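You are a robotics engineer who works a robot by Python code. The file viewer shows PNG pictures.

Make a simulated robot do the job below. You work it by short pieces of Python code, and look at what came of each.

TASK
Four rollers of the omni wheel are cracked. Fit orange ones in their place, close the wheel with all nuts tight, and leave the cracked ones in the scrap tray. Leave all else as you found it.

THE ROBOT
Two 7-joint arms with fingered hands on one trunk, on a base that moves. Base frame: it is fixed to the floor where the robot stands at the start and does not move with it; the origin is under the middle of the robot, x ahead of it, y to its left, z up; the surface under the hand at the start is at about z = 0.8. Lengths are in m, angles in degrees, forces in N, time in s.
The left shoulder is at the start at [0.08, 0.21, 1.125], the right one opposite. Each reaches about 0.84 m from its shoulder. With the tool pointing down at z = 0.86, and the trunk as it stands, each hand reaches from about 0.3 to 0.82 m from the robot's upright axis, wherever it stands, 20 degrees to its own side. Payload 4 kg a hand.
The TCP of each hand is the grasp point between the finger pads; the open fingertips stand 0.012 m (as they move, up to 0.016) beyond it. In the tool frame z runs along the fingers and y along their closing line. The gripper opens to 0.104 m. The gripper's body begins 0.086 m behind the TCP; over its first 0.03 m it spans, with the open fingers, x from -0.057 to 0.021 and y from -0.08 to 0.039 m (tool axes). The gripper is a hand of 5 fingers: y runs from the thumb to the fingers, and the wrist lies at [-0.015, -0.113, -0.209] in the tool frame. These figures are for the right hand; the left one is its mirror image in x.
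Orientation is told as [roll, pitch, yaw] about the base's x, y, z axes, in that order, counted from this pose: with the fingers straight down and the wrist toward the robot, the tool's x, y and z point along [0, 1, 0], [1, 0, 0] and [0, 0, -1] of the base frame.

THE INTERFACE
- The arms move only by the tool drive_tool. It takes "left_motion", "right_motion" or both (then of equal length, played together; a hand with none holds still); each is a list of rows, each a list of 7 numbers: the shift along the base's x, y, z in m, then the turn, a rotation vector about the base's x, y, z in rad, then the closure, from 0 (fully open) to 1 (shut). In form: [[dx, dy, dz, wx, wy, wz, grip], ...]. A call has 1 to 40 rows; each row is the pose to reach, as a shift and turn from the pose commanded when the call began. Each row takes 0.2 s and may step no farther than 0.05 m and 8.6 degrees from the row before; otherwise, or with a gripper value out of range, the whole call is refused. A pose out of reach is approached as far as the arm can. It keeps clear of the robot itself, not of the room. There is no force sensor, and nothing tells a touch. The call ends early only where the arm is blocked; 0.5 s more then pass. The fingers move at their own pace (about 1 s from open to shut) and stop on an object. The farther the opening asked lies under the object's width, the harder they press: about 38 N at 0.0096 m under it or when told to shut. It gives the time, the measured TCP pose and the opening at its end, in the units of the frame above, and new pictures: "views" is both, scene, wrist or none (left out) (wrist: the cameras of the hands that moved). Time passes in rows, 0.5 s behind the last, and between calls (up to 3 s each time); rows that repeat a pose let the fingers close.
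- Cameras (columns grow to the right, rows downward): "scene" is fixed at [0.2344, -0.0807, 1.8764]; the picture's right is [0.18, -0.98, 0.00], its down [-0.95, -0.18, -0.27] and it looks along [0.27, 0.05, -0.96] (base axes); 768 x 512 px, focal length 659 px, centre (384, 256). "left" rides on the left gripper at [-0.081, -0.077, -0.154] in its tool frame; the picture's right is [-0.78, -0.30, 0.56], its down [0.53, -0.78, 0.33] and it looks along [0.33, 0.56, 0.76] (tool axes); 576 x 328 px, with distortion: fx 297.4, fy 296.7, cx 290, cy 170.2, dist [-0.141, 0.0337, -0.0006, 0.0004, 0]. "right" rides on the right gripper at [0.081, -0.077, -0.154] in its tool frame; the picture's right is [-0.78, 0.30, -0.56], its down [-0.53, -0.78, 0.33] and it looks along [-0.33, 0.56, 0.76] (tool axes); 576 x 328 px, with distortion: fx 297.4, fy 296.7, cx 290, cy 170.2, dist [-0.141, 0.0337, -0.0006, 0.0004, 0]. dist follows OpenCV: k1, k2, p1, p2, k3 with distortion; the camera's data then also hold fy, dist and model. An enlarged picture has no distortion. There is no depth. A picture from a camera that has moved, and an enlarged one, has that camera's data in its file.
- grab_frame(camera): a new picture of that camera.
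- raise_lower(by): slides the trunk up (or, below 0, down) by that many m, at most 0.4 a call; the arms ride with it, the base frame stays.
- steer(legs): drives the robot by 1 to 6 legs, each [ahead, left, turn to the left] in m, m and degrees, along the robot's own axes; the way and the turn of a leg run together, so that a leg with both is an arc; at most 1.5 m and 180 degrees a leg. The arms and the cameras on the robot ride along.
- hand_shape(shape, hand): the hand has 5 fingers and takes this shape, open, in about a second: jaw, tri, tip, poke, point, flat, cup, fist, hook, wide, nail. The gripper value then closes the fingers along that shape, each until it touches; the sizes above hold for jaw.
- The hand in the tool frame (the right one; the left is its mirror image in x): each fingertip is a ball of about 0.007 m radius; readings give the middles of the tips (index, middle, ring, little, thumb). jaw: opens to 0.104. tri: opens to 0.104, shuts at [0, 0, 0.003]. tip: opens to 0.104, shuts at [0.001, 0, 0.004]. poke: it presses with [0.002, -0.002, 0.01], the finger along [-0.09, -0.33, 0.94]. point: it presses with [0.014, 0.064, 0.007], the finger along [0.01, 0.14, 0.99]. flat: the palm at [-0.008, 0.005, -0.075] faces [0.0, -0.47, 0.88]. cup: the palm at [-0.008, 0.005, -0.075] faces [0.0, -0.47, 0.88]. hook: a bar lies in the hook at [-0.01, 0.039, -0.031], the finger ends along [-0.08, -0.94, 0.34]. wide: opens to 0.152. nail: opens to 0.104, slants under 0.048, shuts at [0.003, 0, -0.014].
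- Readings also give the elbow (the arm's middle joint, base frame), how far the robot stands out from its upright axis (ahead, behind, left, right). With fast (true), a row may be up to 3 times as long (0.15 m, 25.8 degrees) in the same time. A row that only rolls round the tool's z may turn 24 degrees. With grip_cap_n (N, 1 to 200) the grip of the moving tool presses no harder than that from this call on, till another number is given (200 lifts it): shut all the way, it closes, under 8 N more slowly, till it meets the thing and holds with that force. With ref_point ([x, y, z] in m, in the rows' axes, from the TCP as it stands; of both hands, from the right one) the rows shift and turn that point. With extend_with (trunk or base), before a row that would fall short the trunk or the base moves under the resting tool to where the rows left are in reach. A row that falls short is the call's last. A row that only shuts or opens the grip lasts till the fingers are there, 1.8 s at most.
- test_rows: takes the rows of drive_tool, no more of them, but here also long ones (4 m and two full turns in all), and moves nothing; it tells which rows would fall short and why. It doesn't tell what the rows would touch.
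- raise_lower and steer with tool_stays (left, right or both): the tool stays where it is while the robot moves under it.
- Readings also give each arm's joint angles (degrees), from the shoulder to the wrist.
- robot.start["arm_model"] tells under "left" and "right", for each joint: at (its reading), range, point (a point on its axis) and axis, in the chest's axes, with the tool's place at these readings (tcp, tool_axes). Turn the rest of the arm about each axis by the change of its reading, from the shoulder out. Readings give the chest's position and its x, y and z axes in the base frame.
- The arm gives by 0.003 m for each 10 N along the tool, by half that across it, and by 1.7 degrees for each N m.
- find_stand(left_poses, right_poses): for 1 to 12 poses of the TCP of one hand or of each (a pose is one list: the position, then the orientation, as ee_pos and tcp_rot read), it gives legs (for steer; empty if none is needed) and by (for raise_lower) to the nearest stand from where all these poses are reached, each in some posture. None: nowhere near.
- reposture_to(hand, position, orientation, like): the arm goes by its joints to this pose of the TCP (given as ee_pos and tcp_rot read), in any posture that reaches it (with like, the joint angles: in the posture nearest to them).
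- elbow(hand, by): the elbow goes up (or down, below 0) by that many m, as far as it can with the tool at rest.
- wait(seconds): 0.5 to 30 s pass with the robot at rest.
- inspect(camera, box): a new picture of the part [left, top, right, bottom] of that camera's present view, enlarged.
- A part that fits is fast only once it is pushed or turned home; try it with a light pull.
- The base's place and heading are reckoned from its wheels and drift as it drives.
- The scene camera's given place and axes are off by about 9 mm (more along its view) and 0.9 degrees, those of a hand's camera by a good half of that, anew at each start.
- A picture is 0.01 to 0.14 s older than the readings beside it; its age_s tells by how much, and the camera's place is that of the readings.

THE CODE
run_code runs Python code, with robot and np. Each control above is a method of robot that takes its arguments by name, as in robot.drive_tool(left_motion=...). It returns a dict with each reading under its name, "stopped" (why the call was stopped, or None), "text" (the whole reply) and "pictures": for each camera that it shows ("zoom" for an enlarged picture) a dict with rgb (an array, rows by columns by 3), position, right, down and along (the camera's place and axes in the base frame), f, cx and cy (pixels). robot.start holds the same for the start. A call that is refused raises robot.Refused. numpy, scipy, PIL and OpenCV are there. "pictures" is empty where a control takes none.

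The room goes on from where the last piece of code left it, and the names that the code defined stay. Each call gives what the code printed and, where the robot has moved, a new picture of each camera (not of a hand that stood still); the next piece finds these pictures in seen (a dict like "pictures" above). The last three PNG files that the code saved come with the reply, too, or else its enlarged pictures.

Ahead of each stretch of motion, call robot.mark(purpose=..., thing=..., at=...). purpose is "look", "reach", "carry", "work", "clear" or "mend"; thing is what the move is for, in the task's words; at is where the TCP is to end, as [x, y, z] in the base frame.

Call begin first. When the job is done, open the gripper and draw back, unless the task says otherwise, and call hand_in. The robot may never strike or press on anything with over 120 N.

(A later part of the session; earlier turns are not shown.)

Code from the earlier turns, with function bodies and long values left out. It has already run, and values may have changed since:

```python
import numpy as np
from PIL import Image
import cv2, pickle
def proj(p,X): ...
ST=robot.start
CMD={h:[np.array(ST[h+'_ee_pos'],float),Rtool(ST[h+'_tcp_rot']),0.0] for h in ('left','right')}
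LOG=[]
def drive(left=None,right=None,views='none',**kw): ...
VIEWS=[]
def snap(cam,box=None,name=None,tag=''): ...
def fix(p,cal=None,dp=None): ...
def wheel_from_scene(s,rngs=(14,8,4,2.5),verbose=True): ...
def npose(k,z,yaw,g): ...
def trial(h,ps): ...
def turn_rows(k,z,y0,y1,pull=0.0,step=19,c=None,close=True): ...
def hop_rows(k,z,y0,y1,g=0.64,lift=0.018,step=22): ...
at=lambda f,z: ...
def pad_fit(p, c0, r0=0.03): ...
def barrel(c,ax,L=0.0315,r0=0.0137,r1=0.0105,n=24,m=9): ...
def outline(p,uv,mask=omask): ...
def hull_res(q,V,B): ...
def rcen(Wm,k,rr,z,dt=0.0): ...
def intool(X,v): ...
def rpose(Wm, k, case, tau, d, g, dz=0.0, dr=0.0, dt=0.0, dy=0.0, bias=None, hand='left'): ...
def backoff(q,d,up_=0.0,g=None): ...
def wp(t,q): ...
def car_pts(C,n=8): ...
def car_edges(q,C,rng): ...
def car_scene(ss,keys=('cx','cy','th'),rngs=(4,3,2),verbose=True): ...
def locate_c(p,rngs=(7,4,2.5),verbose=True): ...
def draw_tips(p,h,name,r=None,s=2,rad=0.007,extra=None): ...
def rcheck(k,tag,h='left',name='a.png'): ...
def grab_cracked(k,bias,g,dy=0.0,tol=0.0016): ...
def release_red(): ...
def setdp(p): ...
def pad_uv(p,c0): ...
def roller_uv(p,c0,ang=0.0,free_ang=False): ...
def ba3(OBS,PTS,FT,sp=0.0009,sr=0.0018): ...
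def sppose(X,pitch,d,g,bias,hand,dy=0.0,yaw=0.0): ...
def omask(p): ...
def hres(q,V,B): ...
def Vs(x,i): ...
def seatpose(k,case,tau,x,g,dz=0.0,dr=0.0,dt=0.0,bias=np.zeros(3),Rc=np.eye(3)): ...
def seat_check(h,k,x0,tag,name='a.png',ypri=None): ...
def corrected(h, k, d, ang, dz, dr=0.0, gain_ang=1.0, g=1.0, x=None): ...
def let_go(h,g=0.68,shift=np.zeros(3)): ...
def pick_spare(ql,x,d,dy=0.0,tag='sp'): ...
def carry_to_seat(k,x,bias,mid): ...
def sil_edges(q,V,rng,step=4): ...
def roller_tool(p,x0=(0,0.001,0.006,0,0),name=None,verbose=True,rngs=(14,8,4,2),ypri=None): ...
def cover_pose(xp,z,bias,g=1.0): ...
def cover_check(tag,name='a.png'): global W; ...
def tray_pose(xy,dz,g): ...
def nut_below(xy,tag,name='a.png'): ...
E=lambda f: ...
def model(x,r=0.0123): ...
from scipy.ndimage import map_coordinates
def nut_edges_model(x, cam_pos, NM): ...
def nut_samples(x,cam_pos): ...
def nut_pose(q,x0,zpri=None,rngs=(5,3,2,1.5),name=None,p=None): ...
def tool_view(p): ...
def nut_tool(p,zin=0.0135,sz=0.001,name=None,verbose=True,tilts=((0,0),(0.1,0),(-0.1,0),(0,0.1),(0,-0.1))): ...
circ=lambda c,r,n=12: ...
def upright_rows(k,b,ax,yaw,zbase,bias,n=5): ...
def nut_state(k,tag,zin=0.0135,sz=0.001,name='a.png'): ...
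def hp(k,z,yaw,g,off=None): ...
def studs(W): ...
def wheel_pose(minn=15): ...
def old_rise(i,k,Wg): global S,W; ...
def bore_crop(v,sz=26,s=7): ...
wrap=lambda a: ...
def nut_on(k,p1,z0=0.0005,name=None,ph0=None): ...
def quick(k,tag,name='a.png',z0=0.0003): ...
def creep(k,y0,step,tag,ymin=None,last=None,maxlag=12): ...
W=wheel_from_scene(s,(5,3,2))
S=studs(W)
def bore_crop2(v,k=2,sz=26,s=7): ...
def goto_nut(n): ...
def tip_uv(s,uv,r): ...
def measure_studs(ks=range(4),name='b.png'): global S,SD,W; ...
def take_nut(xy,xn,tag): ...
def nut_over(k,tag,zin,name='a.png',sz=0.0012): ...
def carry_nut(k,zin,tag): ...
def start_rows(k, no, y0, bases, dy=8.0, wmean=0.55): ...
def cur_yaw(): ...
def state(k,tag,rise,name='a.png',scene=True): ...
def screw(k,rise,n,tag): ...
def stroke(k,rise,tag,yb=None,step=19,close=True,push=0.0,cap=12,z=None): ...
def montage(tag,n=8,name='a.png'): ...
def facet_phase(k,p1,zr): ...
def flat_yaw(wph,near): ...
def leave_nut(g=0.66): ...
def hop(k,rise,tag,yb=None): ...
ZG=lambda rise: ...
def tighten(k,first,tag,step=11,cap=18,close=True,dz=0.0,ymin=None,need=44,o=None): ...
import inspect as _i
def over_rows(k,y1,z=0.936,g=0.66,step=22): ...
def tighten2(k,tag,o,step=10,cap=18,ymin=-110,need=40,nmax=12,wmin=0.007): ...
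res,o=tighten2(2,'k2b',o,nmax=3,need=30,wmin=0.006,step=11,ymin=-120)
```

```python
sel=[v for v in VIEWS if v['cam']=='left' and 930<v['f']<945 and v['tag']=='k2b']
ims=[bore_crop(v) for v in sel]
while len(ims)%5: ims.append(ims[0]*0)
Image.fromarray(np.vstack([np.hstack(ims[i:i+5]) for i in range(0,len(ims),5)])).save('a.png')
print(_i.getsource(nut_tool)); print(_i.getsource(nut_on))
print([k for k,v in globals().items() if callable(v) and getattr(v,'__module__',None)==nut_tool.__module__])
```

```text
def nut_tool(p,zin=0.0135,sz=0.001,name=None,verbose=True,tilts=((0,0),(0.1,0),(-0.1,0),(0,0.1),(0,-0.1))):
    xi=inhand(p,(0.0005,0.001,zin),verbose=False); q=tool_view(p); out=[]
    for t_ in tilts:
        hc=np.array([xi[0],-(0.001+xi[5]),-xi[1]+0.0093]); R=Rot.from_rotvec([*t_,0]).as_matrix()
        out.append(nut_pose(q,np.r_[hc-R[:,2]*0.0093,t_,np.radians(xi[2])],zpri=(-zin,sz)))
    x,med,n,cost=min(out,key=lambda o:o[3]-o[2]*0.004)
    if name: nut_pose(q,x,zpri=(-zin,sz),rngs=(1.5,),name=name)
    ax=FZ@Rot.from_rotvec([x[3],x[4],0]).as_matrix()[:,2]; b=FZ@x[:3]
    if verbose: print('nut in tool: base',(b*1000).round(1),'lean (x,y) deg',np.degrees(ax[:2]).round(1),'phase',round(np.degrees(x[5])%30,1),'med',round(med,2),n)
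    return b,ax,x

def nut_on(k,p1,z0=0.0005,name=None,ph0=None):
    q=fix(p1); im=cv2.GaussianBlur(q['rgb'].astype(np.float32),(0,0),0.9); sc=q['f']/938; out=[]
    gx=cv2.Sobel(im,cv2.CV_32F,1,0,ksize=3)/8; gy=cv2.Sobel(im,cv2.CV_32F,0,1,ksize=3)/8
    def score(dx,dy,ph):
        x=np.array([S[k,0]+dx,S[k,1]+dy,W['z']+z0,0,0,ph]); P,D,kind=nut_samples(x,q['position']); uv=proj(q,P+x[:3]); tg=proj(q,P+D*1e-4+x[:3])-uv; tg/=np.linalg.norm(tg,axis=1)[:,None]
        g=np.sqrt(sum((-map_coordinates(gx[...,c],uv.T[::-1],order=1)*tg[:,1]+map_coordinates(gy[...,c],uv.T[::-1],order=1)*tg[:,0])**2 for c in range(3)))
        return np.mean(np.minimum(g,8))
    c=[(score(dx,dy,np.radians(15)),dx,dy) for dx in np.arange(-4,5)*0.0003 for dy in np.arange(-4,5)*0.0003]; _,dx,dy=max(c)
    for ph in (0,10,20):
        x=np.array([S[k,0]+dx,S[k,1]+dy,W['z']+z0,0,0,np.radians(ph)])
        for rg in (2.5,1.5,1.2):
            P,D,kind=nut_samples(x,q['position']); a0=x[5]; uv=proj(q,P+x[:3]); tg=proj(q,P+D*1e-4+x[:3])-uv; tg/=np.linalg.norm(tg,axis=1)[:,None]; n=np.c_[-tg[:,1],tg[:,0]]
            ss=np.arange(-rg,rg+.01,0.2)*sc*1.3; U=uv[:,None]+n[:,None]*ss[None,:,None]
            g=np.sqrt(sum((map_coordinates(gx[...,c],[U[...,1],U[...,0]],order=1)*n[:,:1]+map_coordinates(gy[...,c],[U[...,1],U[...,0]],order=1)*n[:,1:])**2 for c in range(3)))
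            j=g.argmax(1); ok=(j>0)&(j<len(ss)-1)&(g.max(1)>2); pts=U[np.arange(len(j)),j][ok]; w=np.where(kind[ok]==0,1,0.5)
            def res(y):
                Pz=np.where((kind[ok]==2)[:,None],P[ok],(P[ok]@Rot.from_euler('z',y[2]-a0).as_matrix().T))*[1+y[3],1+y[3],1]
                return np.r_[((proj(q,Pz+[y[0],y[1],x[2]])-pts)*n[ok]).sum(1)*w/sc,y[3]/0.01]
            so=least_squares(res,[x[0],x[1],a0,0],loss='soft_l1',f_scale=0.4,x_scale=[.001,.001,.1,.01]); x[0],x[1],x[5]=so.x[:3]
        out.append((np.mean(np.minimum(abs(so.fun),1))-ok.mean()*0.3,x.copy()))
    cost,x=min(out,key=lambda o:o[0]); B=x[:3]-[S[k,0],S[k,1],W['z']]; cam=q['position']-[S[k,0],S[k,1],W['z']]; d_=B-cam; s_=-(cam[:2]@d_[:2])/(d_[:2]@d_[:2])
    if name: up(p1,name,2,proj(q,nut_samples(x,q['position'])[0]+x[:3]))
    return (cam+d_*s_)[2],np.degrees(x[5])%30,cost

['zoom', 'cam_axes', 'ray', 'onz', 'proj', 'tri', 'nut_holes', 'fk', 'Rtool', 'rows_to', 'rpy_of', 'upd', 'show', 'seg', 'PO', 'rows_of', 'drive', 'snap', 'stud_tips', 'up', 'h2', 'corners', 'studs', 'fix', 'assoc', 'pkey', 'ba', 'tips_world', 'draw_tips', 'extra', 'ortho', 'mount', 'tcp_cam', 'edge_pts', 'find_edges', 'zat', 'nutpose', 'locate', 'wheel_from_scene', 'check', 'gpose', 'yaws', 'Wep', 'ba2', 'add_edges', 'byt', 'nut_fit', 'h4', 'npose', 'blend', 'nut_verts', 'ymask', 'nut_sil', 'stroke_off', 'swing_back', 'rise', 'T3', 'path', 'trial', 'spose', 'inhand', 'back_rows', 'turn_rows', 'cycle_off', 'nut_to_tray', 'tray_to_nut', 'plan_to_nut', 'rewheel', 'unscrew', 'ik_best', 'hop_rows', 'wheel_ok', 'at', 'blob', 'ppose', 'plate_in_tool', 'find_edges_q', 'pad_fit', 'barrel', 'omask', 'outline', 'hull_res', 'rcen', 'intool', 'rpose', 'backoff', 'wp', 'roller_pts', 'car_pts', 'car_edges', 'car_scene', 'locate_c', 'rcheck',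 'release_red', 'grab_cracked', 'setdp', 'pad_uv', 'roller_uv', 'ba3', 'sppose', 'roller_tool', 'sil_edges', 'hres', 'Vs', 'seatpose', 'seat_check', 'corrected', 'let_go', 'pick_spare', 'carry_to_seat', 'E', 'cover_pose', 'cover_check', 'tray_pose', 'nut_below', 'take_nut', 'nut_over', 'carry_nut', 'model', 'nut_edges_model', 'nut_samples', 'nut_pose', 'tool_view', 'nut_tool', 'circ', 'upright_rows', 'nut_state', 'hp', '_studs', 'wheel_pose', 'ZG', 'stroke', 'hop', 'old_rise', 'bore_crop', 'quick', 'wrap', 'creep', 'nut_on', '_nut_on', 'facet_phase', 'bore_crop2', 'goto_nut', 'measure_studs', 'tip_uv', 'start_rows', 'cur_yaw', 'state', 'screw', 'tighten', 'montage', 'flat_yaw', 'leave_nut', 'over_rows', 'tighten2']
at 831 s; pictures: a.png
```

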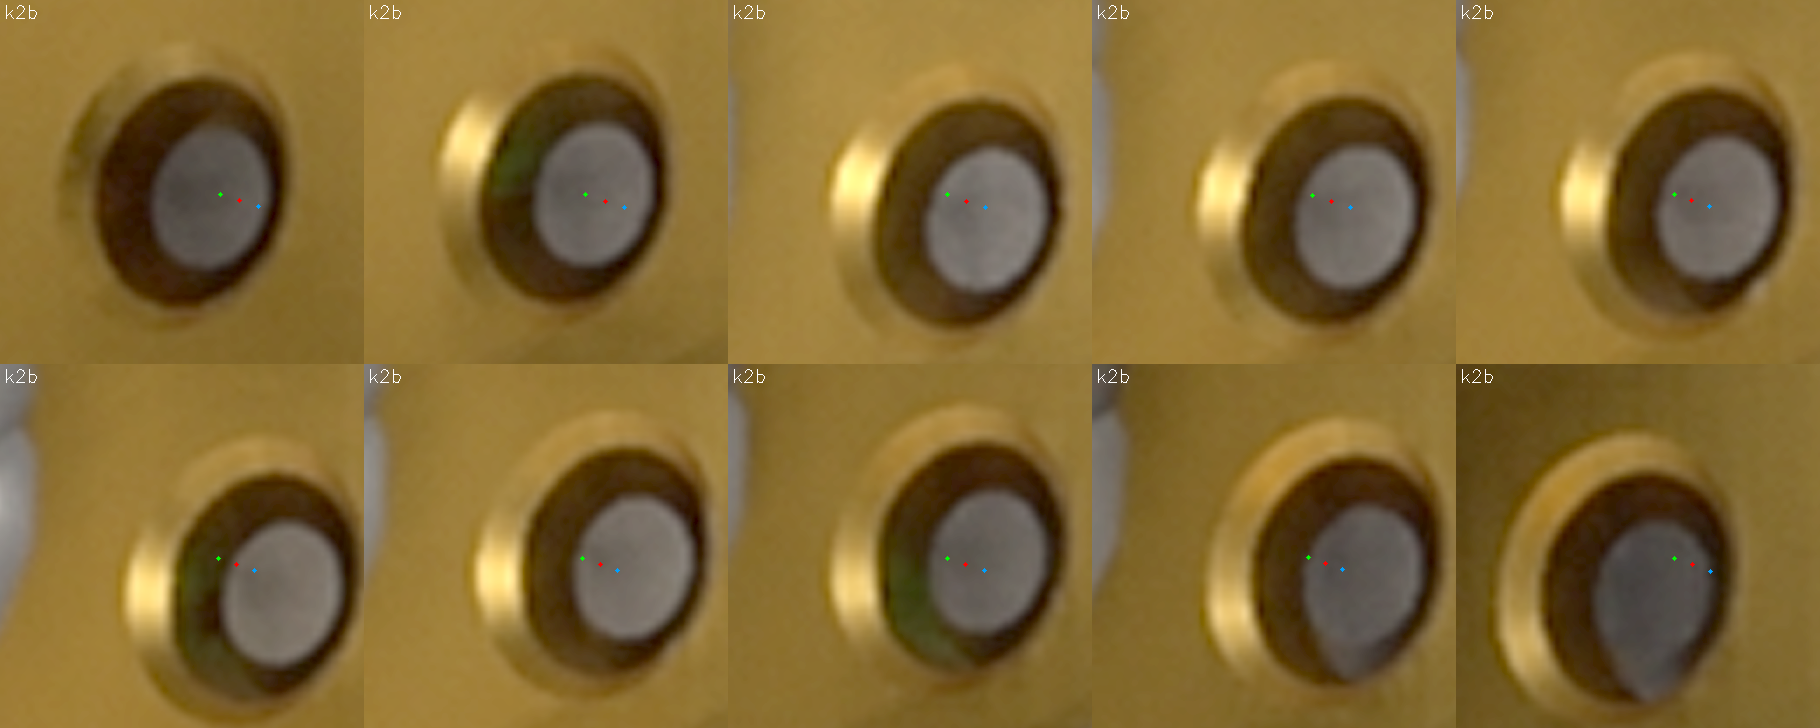

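```python
yb=flat_yaw(o['wph'],-15); print(yb)
ps=hop_rows(2,ZG(0)-0.0005,cur_yaw(),yb,g=0.66)
if trial('left',ps):
    robot.mark(purpose='reach',thing='near nut, new hold for the next stroke',at=[float(v) for v in ps[-1][0]])
    r=drive(left=ps,grip_cap_n=10); o=state(2,'k2c',0.0,name='b.png'); print(o['cost'],o['b'])
```

```text
-11.047987387086152
11 every row is in reach
left t 834.1 pos [0.5104, 0.1728, 0.9083] rot [-0.2, -0.1, -11.1] w 0.0364 err [-1.8 -3.5  0.7] [-0.2 -0.1 -0.1] stop None
   rise -0.47 phase 1.2 (tool 12.3) fit 0.14 base in tool [ 2.4  0.5 12.1] wheel 0.4 mm 0.16 deg n 87
0.1372175499776893 [0.00238311 0.00054564 0.01211723]
at 834 s; pictures: scene, left, b.png
```

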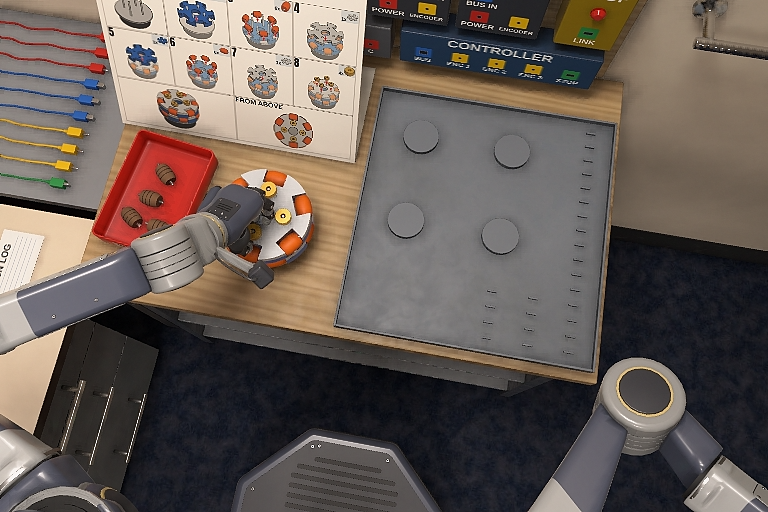

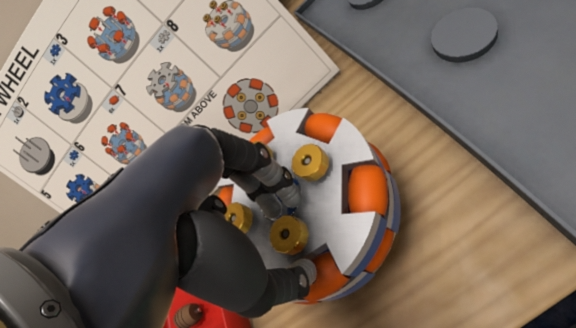

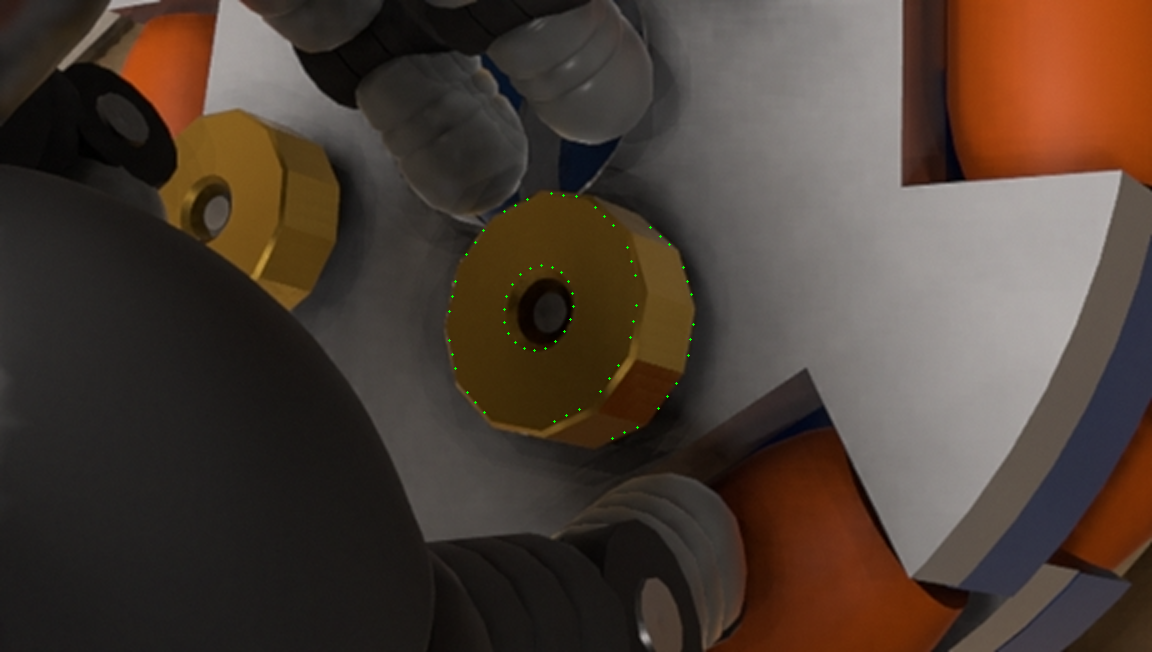

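```python
c=CMD['left']; robot.mark(purpose='work',thing='near nut, retighten',at=[float(v) for v in c[0]])
y=cur_yaw(); w0=o['wph']
r=drive(left=turn_rows(2,c[0][2],y,y-20,step=11,close=True),grip_cap_n=18); o=state(2,'k2c',0.0); print('adv',(w0-o['wph']+8)%30-8,np.array(r['left_fingertips'])[[0,1,4]]*1000)
if o['dS']<0.002 and r['left_fingertips'][4][0]<0.004:
    res,o=tighten2(2,'k2c',o,nmax=4,need=40,wmin=0.006,step=10,ymin=-120); print(res)
montage('k2c')
```

```text
left t 836.2 pos [0.5094, 0.1731, 0.909] rot [0.2, -0.1, -30.9] w 0.0097 err [-2.5 -3.5  1.4] [ 0.1 -0.2  0.1] stop None
   rise -0.29 phase 1.5 (tool 2.4) fit 0.26 base in tool [ 3.   0.8 11.6] wheel 0.4 mm 0.16 deg n 87
adv -0.3512562267053738 [[ -8.    9.2   4.1]
 [  9.9  11.5   2.6]
 [ -2.9 -12.    1.1]]
left t 836.9 pos [0.5092, 0.1729, 0.9089] rot [-0.2, -0.3, -41.0] w 0.0094 err [-2.7 -3.9  1.3] [-0.3 -0.1  0. ] stop None
   rise -0.20 phase 2.7 (tool 13.7) fit 0.18 base in tool [ 3.6  0.2 11.2] wheel 0.4 mm 0.17 deg n 87
     yaw -41 nut advanced -1.2 sum -1.2 tips [[-8.6, 7.4, 3.0], [9.9, 11.5, 2.6], [-4.0, -10.7, 1.7]]
left t 837.7 pos [0.5071, 0.1689, 0.9081] rot [-0.3, -0.3, -51.5] w 0.008 err [-4.7 -8.1  0.5] [-0.4  0.  -0.5] stop None
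   rise -0.04 phase 8.9 (tool 0.4) fit 0.30 base in tool [ 5.8 -1.2 11.8] wheel 0.4 mm 0.17 deg n 86
     yaw -51 nut advanced -6.3 sum -7.4 tips [[-7.2, 3.7, 1.5], [8.9, 12.0, 4.2], [-8.2, -6.0, 0.9]]
left t 838.4 pos [0.5074, 0.169, 0.9079] rot [-0.4, -0.4, -61.0] w 0.006 err [-4.4 -8.2  0.3] [-0.5  0.2  0. ] stop None
   rise -0.18 phase 3.4 (tool 4.4) fit 0.30 base in tool [ 6.7 -3.3 11.2] wheel 0.7 mm -0.12 deg n 87
     yaw -61 nut advanced 5.6 sum -1.8 tips [[-7.2, 3.7, 1.5], [9.6, 9.6, 2.9], [-9.6, -2.8, -0.1]]
left t 839.2 pos [0.5077, 0.1713, 0.9081] rot [-0.5, -0.5, -71.2] w 0.0032 err [-4.2 -6.1  0.5] [-0.6  0.3 -0.2] stop None
   rise -0.17 phase 12.7 (tool 23.9) fit 0.28 base in tool [ 5.3 -4.4 11.7] wheel 0.9 mm -0.23 deg n 90
     yaw -71 nut advanced 20.7 sum 18.8 tips [[-7.4, 3.8, 3.1], [9.2, 9.2, 4.0], [-12.4, 0.7, -1.1]]
moved
at 839 s; pictures: scene, left, a.png
```

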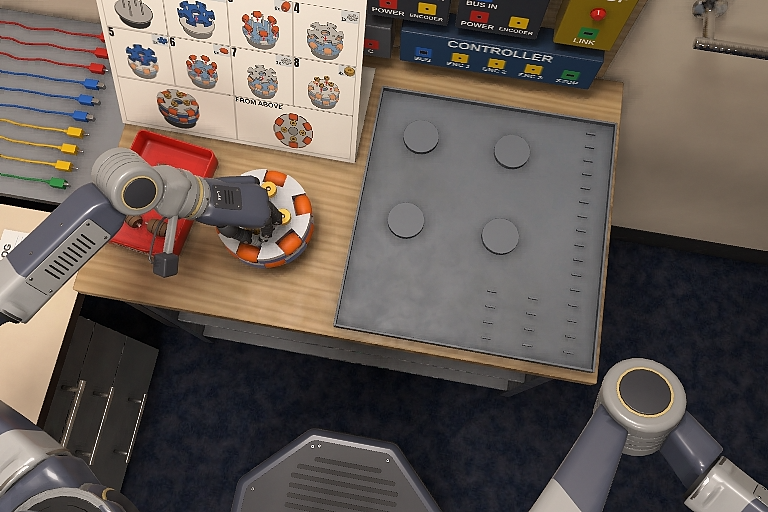

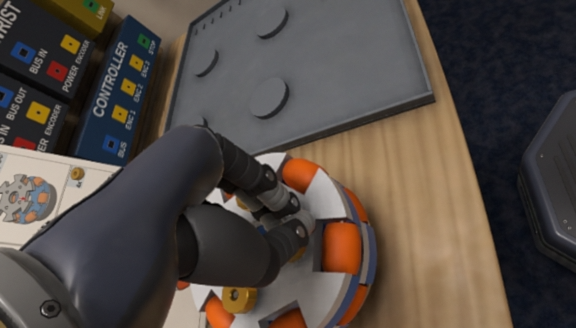

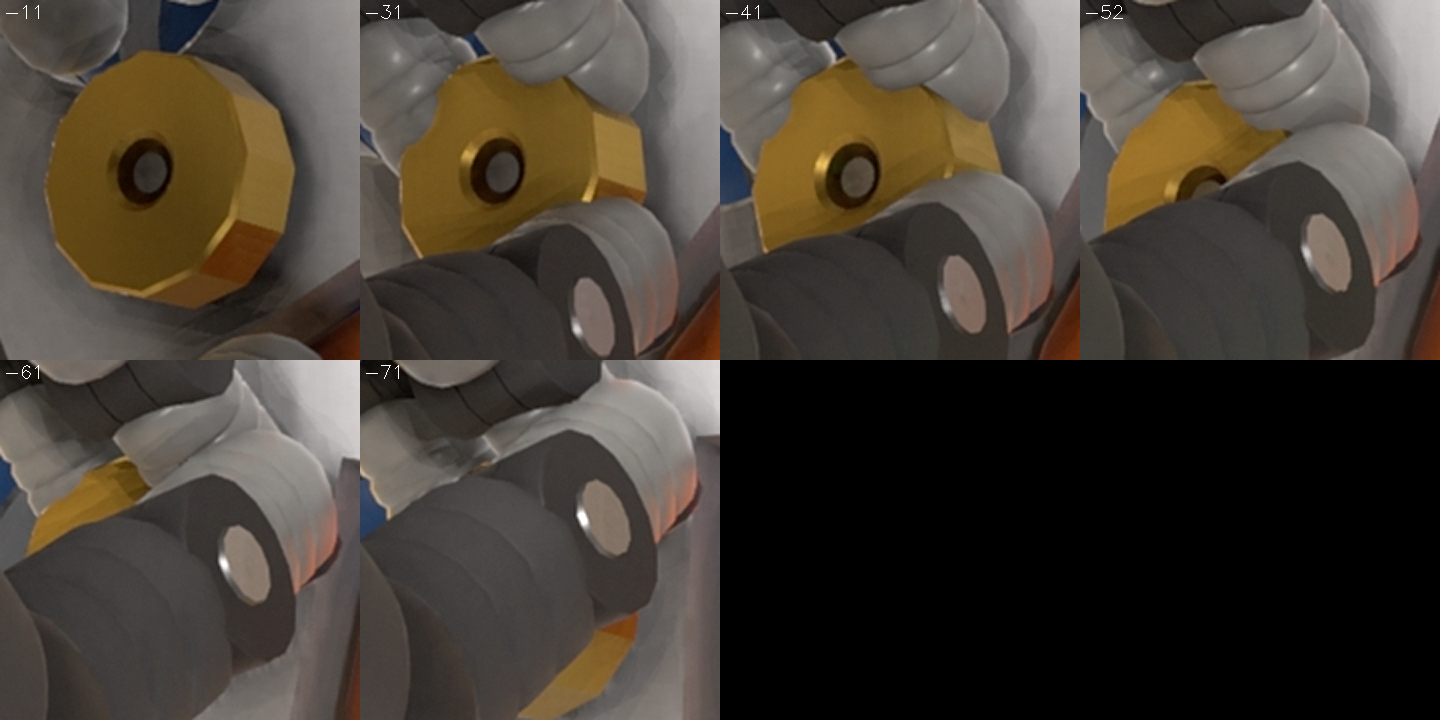

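```python
c=CMD['left']; robot.mark(purpose='clear',thing='near nut, tight on its stud',at=[float(v) for v in c[0]+[0,0,0.028]])
g=0.66
r=drive(left=[[c[0],c[1],g],[c[0]+[0,0,0.001],c[1],g],[c[0]+[0,0,0.011],c[1],g],[c[0]+[0,0,0.028],c[1],g]],grip_cap_n=10)
s=snap('scene',[200,155,328,270],tag='w'); Wn=wheel_from_scene(s,(6,3,2)); print(np.linalg.norm(studs(Wn)-S,axis=1)*1000, np.degrees(Wn['th']-W['th']))
Image.fromarray(s['rgb']).save('a.png')
p=snap('left',[215,150,445,328],tag='k2d',name='b.png')
```

```text
left t 841.2 pos [0.509, 0.1745, 0.9352] rot [0.0, -0.1, -71.1] w 0.0367 err [-2.9 -2.9 -0.4] [-0.1 -0.  -0.1] stop None
wheel n 97 med 0.12 0.5464 0.173 -7.71
[1.21003973 2.42116423 3.49917499 2.80114004] -1.8637543674030297
at 841 s; pictures: scene, left, a.png, b.png
```

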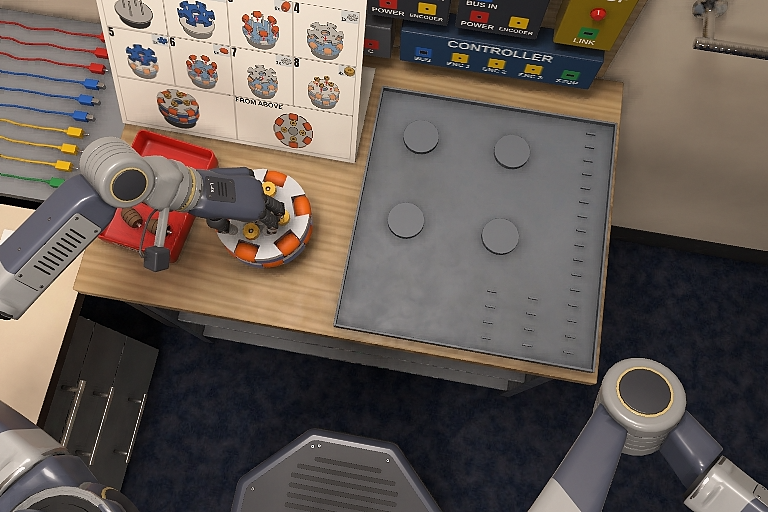

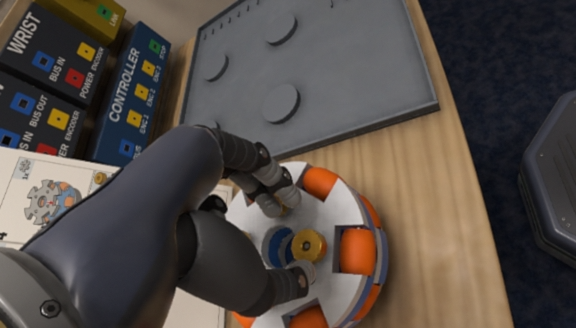

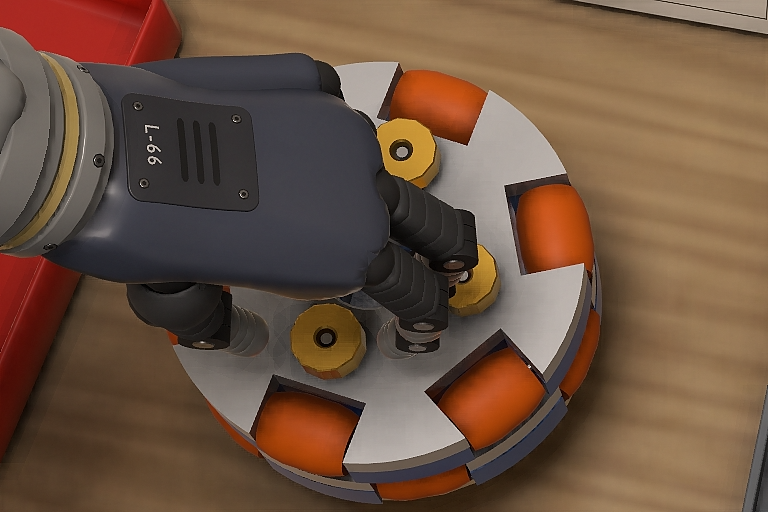

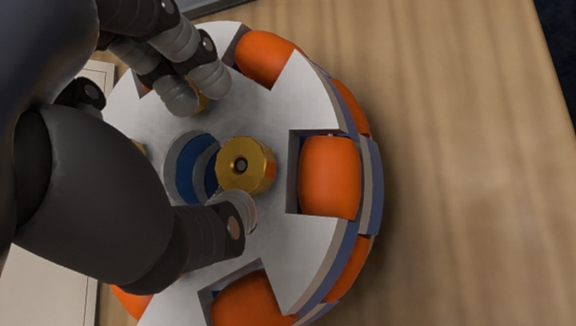

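```python
W=Wn; W['ths']=W['th']; W['zs']=0.9098
measure_studs(ks=[0,2]); print(W['cx'],W['cy'],np.degrees(W['th'])); print(S)
for l in LOG:
    if 560<l['time']<722 and l['left_grip_width']<0.025: print(l['time'],l['left_ee_pos'],l['left_tcp_rot'][2],l['left_grip_width'],(np.array(l['left_fingertips'])[[0,1,4],:2]*1000).round(1).tolist())
```

```text
wheel n 97 med 0.12 0.5464 0.173 -7.71
SD [[0.67, 0.15], [0.65, 0.81], [0.52, 0.23], [0.47, 0.54]]
0.5464226668999682 0.17298532963533705 -7.707836429010712
[[0.58273492 0.16831555 0.9098    ]
 [0.55190033 0.20944223 0.9098    ]
 [0.51129244 0.17804045 0.9098    ]
 [0.54206629 0.13787488 0.9098    ]]
563.4 [0.585, 0.1664, 0.9273] 94.0 0.0141 [[-9.3, 12.7], [9.2, 14.5], [1.0, -17.6]]
565.2 [0.5839, 0.167, 0.9177] 52.1 0.0148 [[-7.8, 14.8], [9.2, 14.5], [-0.2, -18.3]]
567.1 [0.5836, 0.1654, 0.9133] 2.9 0.0141 [[-7.8, 14.8], [9.2, 14.5], [-0.2, -18.3]]
569.3 [0.5833, 0.1674, 0.9145] -116.0 0.0137 [[-7.8, 14.8], [8.6, 15.1], [1.4, -16.7]]
577.7 [0.5835, 0.1672, 0.9139] -116.2 0.0163 [[-10.1, 14.5], [7.9, 14.9], [-0.5, -16.9]]
586.4 [0.5832, 0.1662, 0.913] -116.1 0.0161 [[-9.4, 13.8], [8.8, 15.3], [-1.3, -16.5]]
595.8 [0.5841, 0.1666, 0.9121] -116.0 0.0169 [[-8.4, 13.7], [8.9, 15.2], [0.4, -16.2]]
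604.8 [0.583, 0.1672, 0.911] -116.2 0.0172 [[-8.7, 14.2], [9.6, 16.5], [-0.9, -17.5]]
613.4 [0.5832, 0.1675, 0.9095] -116.2 0.0183 [[-9.1, 15.5], [7.9, 15.9], [1.2, -17.0]]
622.3 [0.5833, 0.1674, 0.9088] -115.7 0.0171 [[-9.3, 13.4], [9.0, 15.2], [-0.8, -17.2]]
629.9 [0.5848, 0.1667, 0.9091] 43.9 0.0156 [[-7.7, 14.0], [8.7, 14.9], [-0.9, -17.0]]
630.6 [0.5844, 0.1668, 0.9089] 31.0 0.0161 [[-7.7, 14.0], [8.7, 14.9], [-0.8, -16.4]]
631.3 [0.584, 0.1648, 0.908] 18.1 0.016 [[-9.2, 14.6], [8.7, 14.9], [-0.8, -16.4]]
631.9 [0.584, 0.1649, 0.908] 5.3 0.0159 [[-8.2, 13.5], [8.7, 14.9], [-0.8, -16.4]]
632.6 [0.5838, 0.1649, 0.908] -8.0 0.0159 [[-8.2, 13.5], [8.7, 14.9], [-0.8, -16.4]]
633.2 [0.5837, 0.1651, 0.9081] -20.6 0.0159 [[-8.2, 13.5], [8.7, 14.9], [-0.8, -16.4]]
633.9 [0.5836, 0.1653, 0.9081] -34.0 0.0159 [[-8.2, 13.5], [8.7, 14.9], [-0.8, -16.4]]
634.5 [0.5829, 0.1664, 0.9082] -46.9 0.0159 [[-7.6, 15.1], [8.7, 14.9], [-0.8, -16.4]]
635.1 [0.583, 0.1664, 0.9077] -59.8 0.0164 [[-9.3, 14.1], [9.2, 14.0], [-0.8, -16.4]]
635.6 [0.5829, 0.1667, 0.9079] -72.8 0.0162 [[-9.3, 14.1], [10.2, 14.2], [-0.8, -16.4]]
636.2 [0.5844, 0.1667, 0.9091] -85.6 0.0162 [[-9.3, 14.1], [10.2, 14.2], [-0.8, -16.4]]
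636.8 [0.582, 0.167, 0.9077] -99.0 0.0161 [[-9.5, 12.7], [10.2, 14.2], [-2.5, -15.9]]
637.4 [0.5826, 0.1678, 0.9086] -111.7 0.0157 [[-9.5, 12.7], [10.2, 14.2], [-2.5, -15.9]]
642.0 [0.5834, 0.1647, 0.9098] -23.4 0.0189 [[-8.5, 14.1], [9.3, 16.2], [-0.4, -16.7]]
642.7 [0.5833, 0.1669, 0.9104] -34.1 0.0182 [[-8.5, 14.1], [9.8, 13.4], [-2.9, -15.3]]
643.3 [0.5832, 0.1669, 0.9104] -45.4 0.0174 [[-8.0, 14.0], [8.0, 15.3], [-5.0, -17.3]]
644.0 [0.5825, 0.1662, 0.9096] -56.2 0.0172 [[-7.4, 13.9], [8.0, 15.3], [-6.4, -14.8]]
650.0 [0.4504, -0.0117, 0.8192] -45.1 0.0174 [[-9.4, 15.4], [8.9, 14.5], [0.2, -18.7]]
655.2 [0.5513, 0.2067, 0.9272] 95.7 0.0168 [[-9.4, 15.4], [8.9, 14.5], [2.0, -16.8]]
657.0 [0.5528, 0.2053, 0.9184] 54.0 0.0174 [[-9.2, 15.1], [8.8, 14.3], [-0.2, -16.8]]
658.8 [0.5523, 0.2064, 0.9134] 4.9 0.0185 [[-7.9, 15.2], [9.2, 14.8], [-1.0, -17.5]]
661.0 [0.5519, 0.2071, 0.9143] -114.3 0.0191 [[-7.9, 15.1], [9.2, 14.8], [1.4, -17.0]]
669.7 [0.5514, 0.2065, 0.9134] -113.9 0.0158 [[-8.9, 12.9], [8.6, 14.4], [1.0, -17.8]]
678.3 [0.5512, 0.2067, 0.9134] -114.1 0.0162 [[-7.2, 14.2], [9.0, 14.8], [-0.2, -17.1]]
686.8 [0.5507, 0.2078, 0.9116] -113.9 0.0177 [[-9.1, 15.0], [7.5, 16.2], [0.6, -15.2]]
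695.1 [0.5526, 0.2077, 0.9111] -114.1 0.0171 [[-9.0, 13.4], [9.3, 15.4], [-0.2, -17.2]]
703.7 [0.5524, 0.2066, 0.9118] -114.1 0.0178 [[-8.9, 14.1], [8.6, 16.1], [-1.0, -17.3]]
712.6 [0.5524, 0.2074, 0.9094] -114.1 0.0157 [[-8.3, 15.0], [7.8, 15.2], [0.9, -16.7]]
720.0 [0.5524, 0.2056, 0.9104] -14.4 0.0129 [[-10.2, 12.7], [8.8, 14.0], [-1.0, -16.3]]
720.8 [0.552, 0.2056, 0.9104] -26.2 0.0129 [[-9.8, 14.2], [9.9, 13.8], [-3.0, -15.9]]
721.3 [0.5521, 0.2058, 0.9103] -38.0 0.0129 [[-9.8, 14.2], [9.9, 13.8], [-3.0, -15.9]]
at 841 s; pictures: b.png
```

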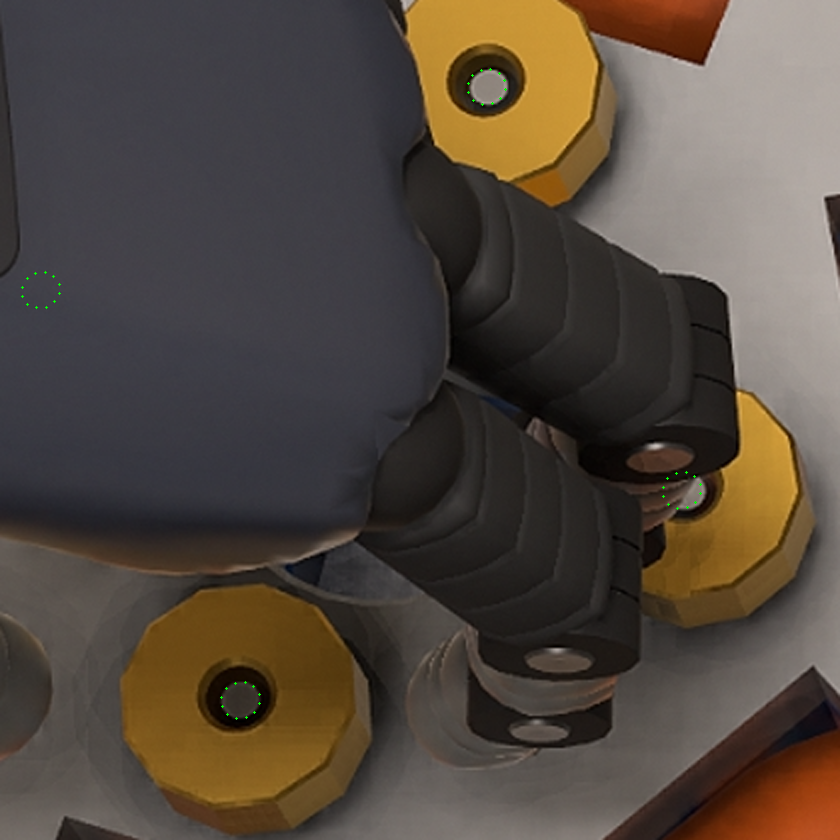

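```python
n=0
for l in LOG:
    if l['time']<60 and l['left_grip_width']<0.025: print(l['time'],l['left_ee_pos'],l['left_tcp_rot'][2],l['left_grip_width'],(np.array(l['left_fingertips'])[[0,1,4],:]*1000).round(1).tolist())
print()
for l in LOG:
    if 515<l['time']<560 and l['left_grip_width']<0.025: print(l['time'],l['left_ee_pos'],l['left_tcp_rot'][2],l['left_grip_width'],(np.array(l['left_fingertips'])[[0,1,4],:]*1000).round(1).tolist())
def top_phase(s,k,ztop=0.9123):
    q=fix(s); im=cv2.GaussianBlur(q['rgb'].astype(np.float32),(0,0),1.0); out=[]
    gx=cv2.Sobel(im,cv2.CV_32F,1,0,ksize=3)/8; gy=cv2.Sobel(im,cv2.CV_32F,0,1,ksize=3)/8
    for ph in np.arange(0,30,1.0):
        best=0
        for dx in np.arange(-2,3)*0.00025:
            for dy in np.arange(-2,3)*0.00025:
              for R_ in (0.0120,0.0123):
                a=np.radians(ph+30*np.arange(13)); V=np.c_[S[k,0]+dx+R_*np.cos(a),S[k,1]+dy+R_*np.sin(a),np.full(13,ztop)]; uv=proj(q,V)
                t=np.diff(uv,axis=0); nn=np.c_[-t[:,1],t[:,0]]/np.linalg.norm(t,axis=1)[:,None]; f=np.linspace(0.05,0.95,9); U=uv[:-1,None]+t[:,None]*f[None,:,None]
                g=np.sqrt(sum((map_coordinates(gx[...,c],[U[...,1],U[...,0]],order=1)*nn[:,:1]+map_coordinates(gy[...,c],[U[...,1],U[...,0]],order=1)*nn[:,1:])**2 for c in range(3)))
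                best=max(best,np.sqrt(g).mean())
        out.append(best)
    out=np.array(out); return float(out.argmax()),(out.max()/out.min()).round(2)
s=snap('scene',[235,175,301,245],tag='st')
print(top_phase(s,0),top_phase(s,2))
```

```text
8.1 [0.5348, 0.1836, 0.907] -120.0 0.0105 [[-10.4, 12.1, 3.1], [8.0, 4.2, -1.6], [4.4, -2.2, -2.0]]
9.9 [0.5325, 0.1836, 0.9095] -60.0 0.0022 [[-9.7, 8.1, 3.4], [8.2, 8.5, 3.6], [9.4, 2.7, -3.4]]
12.5 [0.524, 0.1891, 0.909] -59.8 0.0241 [[-9.7, 14.7, 2.8], [9.2, 17.1, 2.1], [-1.5, -17.2, 1.6]]
14.4 [0.5268, 0.1839, 0.9081] 30.0 0.0228 [[-8.1, 12.8, 2.9], [9.0, 18.3, 3.1], [-1.2, -16.0, 2.9]]
16.2 [0.5308, 0.1891, 0.9095] 120.5 0.0203 [[-8.7, 13.9, 4.2], [7.3, 18.1, 2.8], [-2.4, -14.8, 1.6]]
24.8 [0.5272, 0.1896, 0.9097] 120.7 0.0168 [[-9.0, 15.6, 3.4], [9.0, 14.7, 3.0], [0.8, -16.7, 3.5]]
25.5 [0.5266, 0.189, 0.9111] 120.2 0.0153 [[-9.2, 15.3, 5.3], [9.0, 14.7, 4.1], [0.8, -16.7, 3.5]]
34.4 [0.527, 0.1888, 0.9103] 120.2 0.0154 [[-9.4, 13.7, 5.0], [9.2, 15.0, 4.0], [0.8, -17.6, 3.0]]
43.1 [0.5249, 0.1868, 0.9118] 119.8 0.0165 [[-8.7, 16.3, 4.0], [8.7, 13.1, 3.6], [0.9, -17.1, 1.6]]
51.6 [0.5265, 0.1883, 0.9117] 119.8 0.0169 [[-7.8, 16.1, 3.7], [7.9, 15.3, 3.8], [-0.7, -17.3, 2.8]]

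522.3 [0.5109, 0.1768, 0.9096] -121.9 0.0186 [[-9.1, 14.6, 4.6], [9.6, 15.2, 3.7], [-1.2, -17.3, 2.4]]
529.8 [0.5129, 0.174, 0.91] 1.9 0.0163 [[-8.7, 12.2, 4.1], [8.7, 14.8, 3.9], [-0.6, -18.2, 3.4]]
530.5 [0.5118, 0.1743, 0.9102] -11.8 0.0169 [[-8.7, 12.2, 4.1], [8.7, 14.8, 3.9], [0.2, -17.9, 3.8]]
531.2 [0.5115, 0.1744, 0.9104] -25.9 0.0169 [[-8.6, 14.5, 3.7], [10.3, 15.1, 3.8], [0.2, -17.9, 3.8]]
531.8 [0.5114, 0.1745, 0.9101] -40.0 0.0169 [[-8.6, 14.5, 3.7], [9.3, 14.2, 3.5], [0.2, -17.9, 3.8]]
532.5 [0.5122, 0.1747, 0.9102] -54.1 0.0171 [[-8.6, 14.5, 3.7], [9.9, 15.4, 4.7], [-0.4, -18.3, 1.7]]
533.1 [0.5122, 0.1749, 0.9104] -67.9 0.0175 [[-8.6, 14.5, 3.7], [9.9, 15.4, 4.7], [-0.4, -18.3, 1.7]]
533.8 [0.5122, 0.175, 0.9101] -81.8 0.0178 [[-8.6, 14.5, 3.7], [10.2, 14.3, 4.8], [-0.4, -18.3, 1.7]]
534.4 [0.5123, 0.1752, 0.9101] -95.8 0.0178 [[-8.6, 14.5, 3.7], [10.2, 14.3, 4.8], [-0.4, -18.3, 1.7]]
534.9 [0.5122, 0.1747, 0.9103] -109.7 0.0163 [[-8.6, 14.5, 3.7], [10.2, 14.3, 4.8], [0.3, -17.7, 3.1]]
535.5 [0.5124, 0.1751, 0.9105] -123.9 0.0163 [[-8.6, 14.5, 3.7], [10.2, 14.3, 4.8], [0.5, -16.6, 2.6]]
540.8 [0.5124, 0.1751, 0.9106] 19.7 0.0165 [[-9.3, 14.8, 4.2], [7.8, 15.8, 4.6], [-0.1, -16.1, 2.4]]
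541.5 [0.5128, 0.1751, 0.9092] 5.9 0.0166 [[-9.2, 14.4, 3.3], [8.0, 15.0, 3.8], [-2.7, -17.9, 2.7]]
542.2 [0.5126, 0.1749, 0.9093] -4.0 0.0161 [[-9.1, 14.0, 3.7], [10.1, 13.6, 3.1], [-2.7, -17.9, 2.7]]
542.8 [0.5125, 0.1753, 0.9095] -13.8 0.0159 [[-9.2, 14.5, 3.8], [10.1, 13.6, 3.1], [-1.6, -17.3, 3.7]]
543.5 [0.5124, 0.1752, 0.9097] -23.7 0.0155 [[-9.2, 14.5, 3.8], [8.4, 15.2, 3.9], [0.9, -16.0, 3.1]]
544.6 [0.5123, 0.1752, 0.9095] -37.6 0.0155 [[-9.2, 14.5, 3.8], [8.4, 15.2, 3.9], [0.9, -16.0, 3.1]]
545.3 [0.5123, 0.1746, 0.9098] -51.8 0.0155 [[-9.2, 14.5, 3.8], [8.4, 15.2, 3.9], [0.9, -16.0, 3.1]]
546.1 [0.5125, 0.1741, 0.9098] -65.8 0.0173 [[-9.7, 14.2, 3.7], [9.6, 14.0, 4.4], [-0.5, -17.9, 2.4]]
546.7 [0.5095, 0.1737, 0.9105] -80.0 0.0173 [[-9.1, 12.8, 2.7], [9.1, 15.3, 4.3], [-0.6, -18.2, 3.1]]
547.4 [0.5124, 0.1751, 0.9113] -88.8 0.0177 [[-9.2, 14.4, 4.5], [9.1, 15.3, 4.3], [0.2, -17.5, 2.9]]
548.0 [0.5126, 0.1755, 0.9096] -97.7 0.0175 [[-9.2, 14.4, 4.5], [9.2, 13.5, 4.0], [-1.2, -17.5, 3.0]]
549.4 [0.5106, 0.1755, 0.9114] -106.9 0.0175 [[-9.2, 14.4, 4.5], [8.9, 15.4, 3.6], [-0.8, -16.9, 3.2]]
550.0 [0.5121, 0.1768, 0.9104] -106.9 0.0172 [[-10.1, 12.7, 3.3], [8.9, 15.7, 4.2], [-1.5, -16.1, 1.5]]
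550.6 [0.5124, 0.1771, 0.9103] -114.7 0.0166 [[-10.1, 12.7, 3.3], [8.9, 15.7, 4.2], [-2.5, -15.0, 1.6]]
551.1 [0.5118, 0.1771, 0.9097] -122.4 0.0163 [[-10.1, 12.7, 3.3], [8.9, 15.7, 4.2], [-2.5, -15.0, 1.6]]
551.7 [0.5125, 0.1756, 0.9109] -130.4 0.0155 [[-9.7, 14.2, 3.7], [7.3, 15.3, 4.3], [2.5, -16.1, 1.8]]
558.3 [0.5005, -0.0699, 0.8193] -45.3 0.0142 [[-9.4, 13.4, 5.7], [8.3, 15.5, 3.7], [-0.7, -19.7, 4.1]]
(19.0, np.float64(1.12)) (1.0, np.float64(1.1))
at 841 s; pictures: 1369_zoom.png
```

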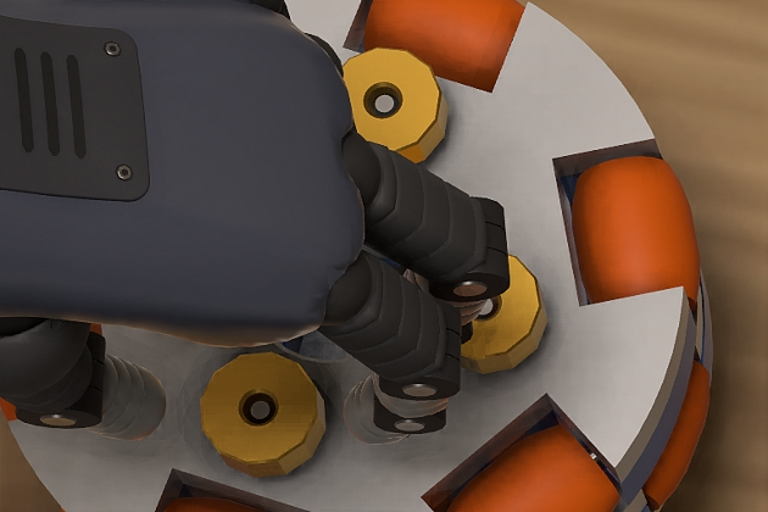

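```python
y0=flat_yaw(19,5)
ps=over_rows(0,y0)+[npose(0,0.924,y0,.66),npose(0,0.912,y0,.66),npose(0,ZG(0)-0.0005,y0,.66)]
if trial('left',ps):
    robot.mark(purpose='reach',thing='far nut, to retighten it',at=[float(v) for v in ps[-1][0]])
    r=drive(left=ps)
    o=state(0,'k0b',0.0,name='b.png')
```

```text
14 every row is in reach
left t 844.4 pos [0.5818, 0.1684, 0.9091] rot [0.0, 0.0, 7.1] w 0.036 err [-2.  -0.9  1.5] [0.  0.  0.1] stop None
   rise -0.22 phase 18.6 (tool 11.5) fit 0.10 base in tool [ 1.   0.5 11.7] wheel 0.0 mm 0.01 deg n 65
at 844 s; pictures: scene, left, b.png
```

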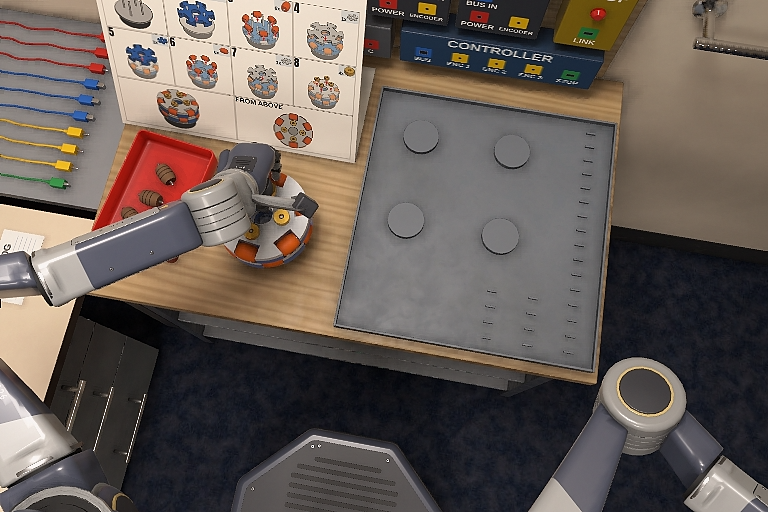

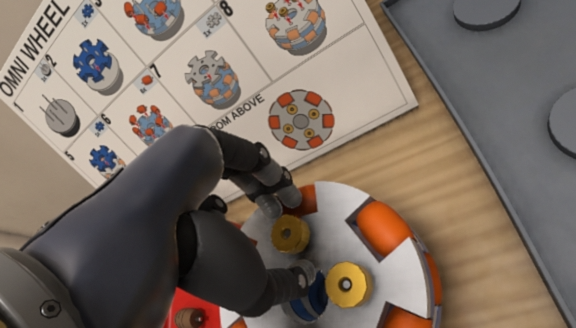

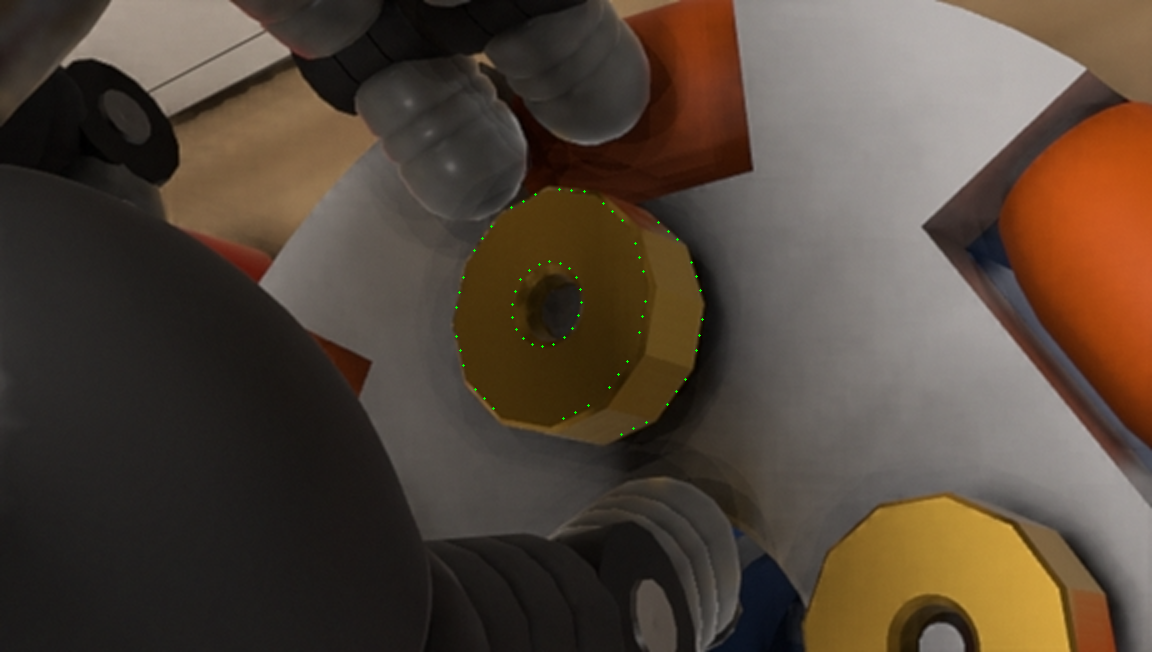

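```python
c=CMD['left']; robot.mark(purpose='work',thing='far nut, retighten',at=[float(v) for v in c[0]])
y=cur_yaw(); w0=o['wph']
r=drive(left=turn_rows(0,c[0][2],y,y-16,step=9,close=True),grip_cap_n=14); o=state(0,'k0b',0.0); print('adv',(w0-o['wph']+8)%30-8,np.array(r['left_fingertips'])[[0,1,4]]*1000)
montage('k0b')
```

```text
left t 846.3 pos [0.5791, 0.1626, 0.9082] rot [0.2, 0.3, -9.2] w 0.0117 err [-4.4 -6.9  0.6] [ 0.2  0.3 -0.2] stop None
   rise -0.25 phase 18.2 (tool 27.4) fit 0.21 base in tool [ 5.2  2.8 11.7] wheel 0.2 mm -0.11 deg n 74
adv 0.3534061492226783 [[-8.8  5.9  2.1]
 [ 8.5 15.9  2.4]
 [-0.2 -9.9  2.2]]
at 846 s; pictures: scene, left, a.png
```

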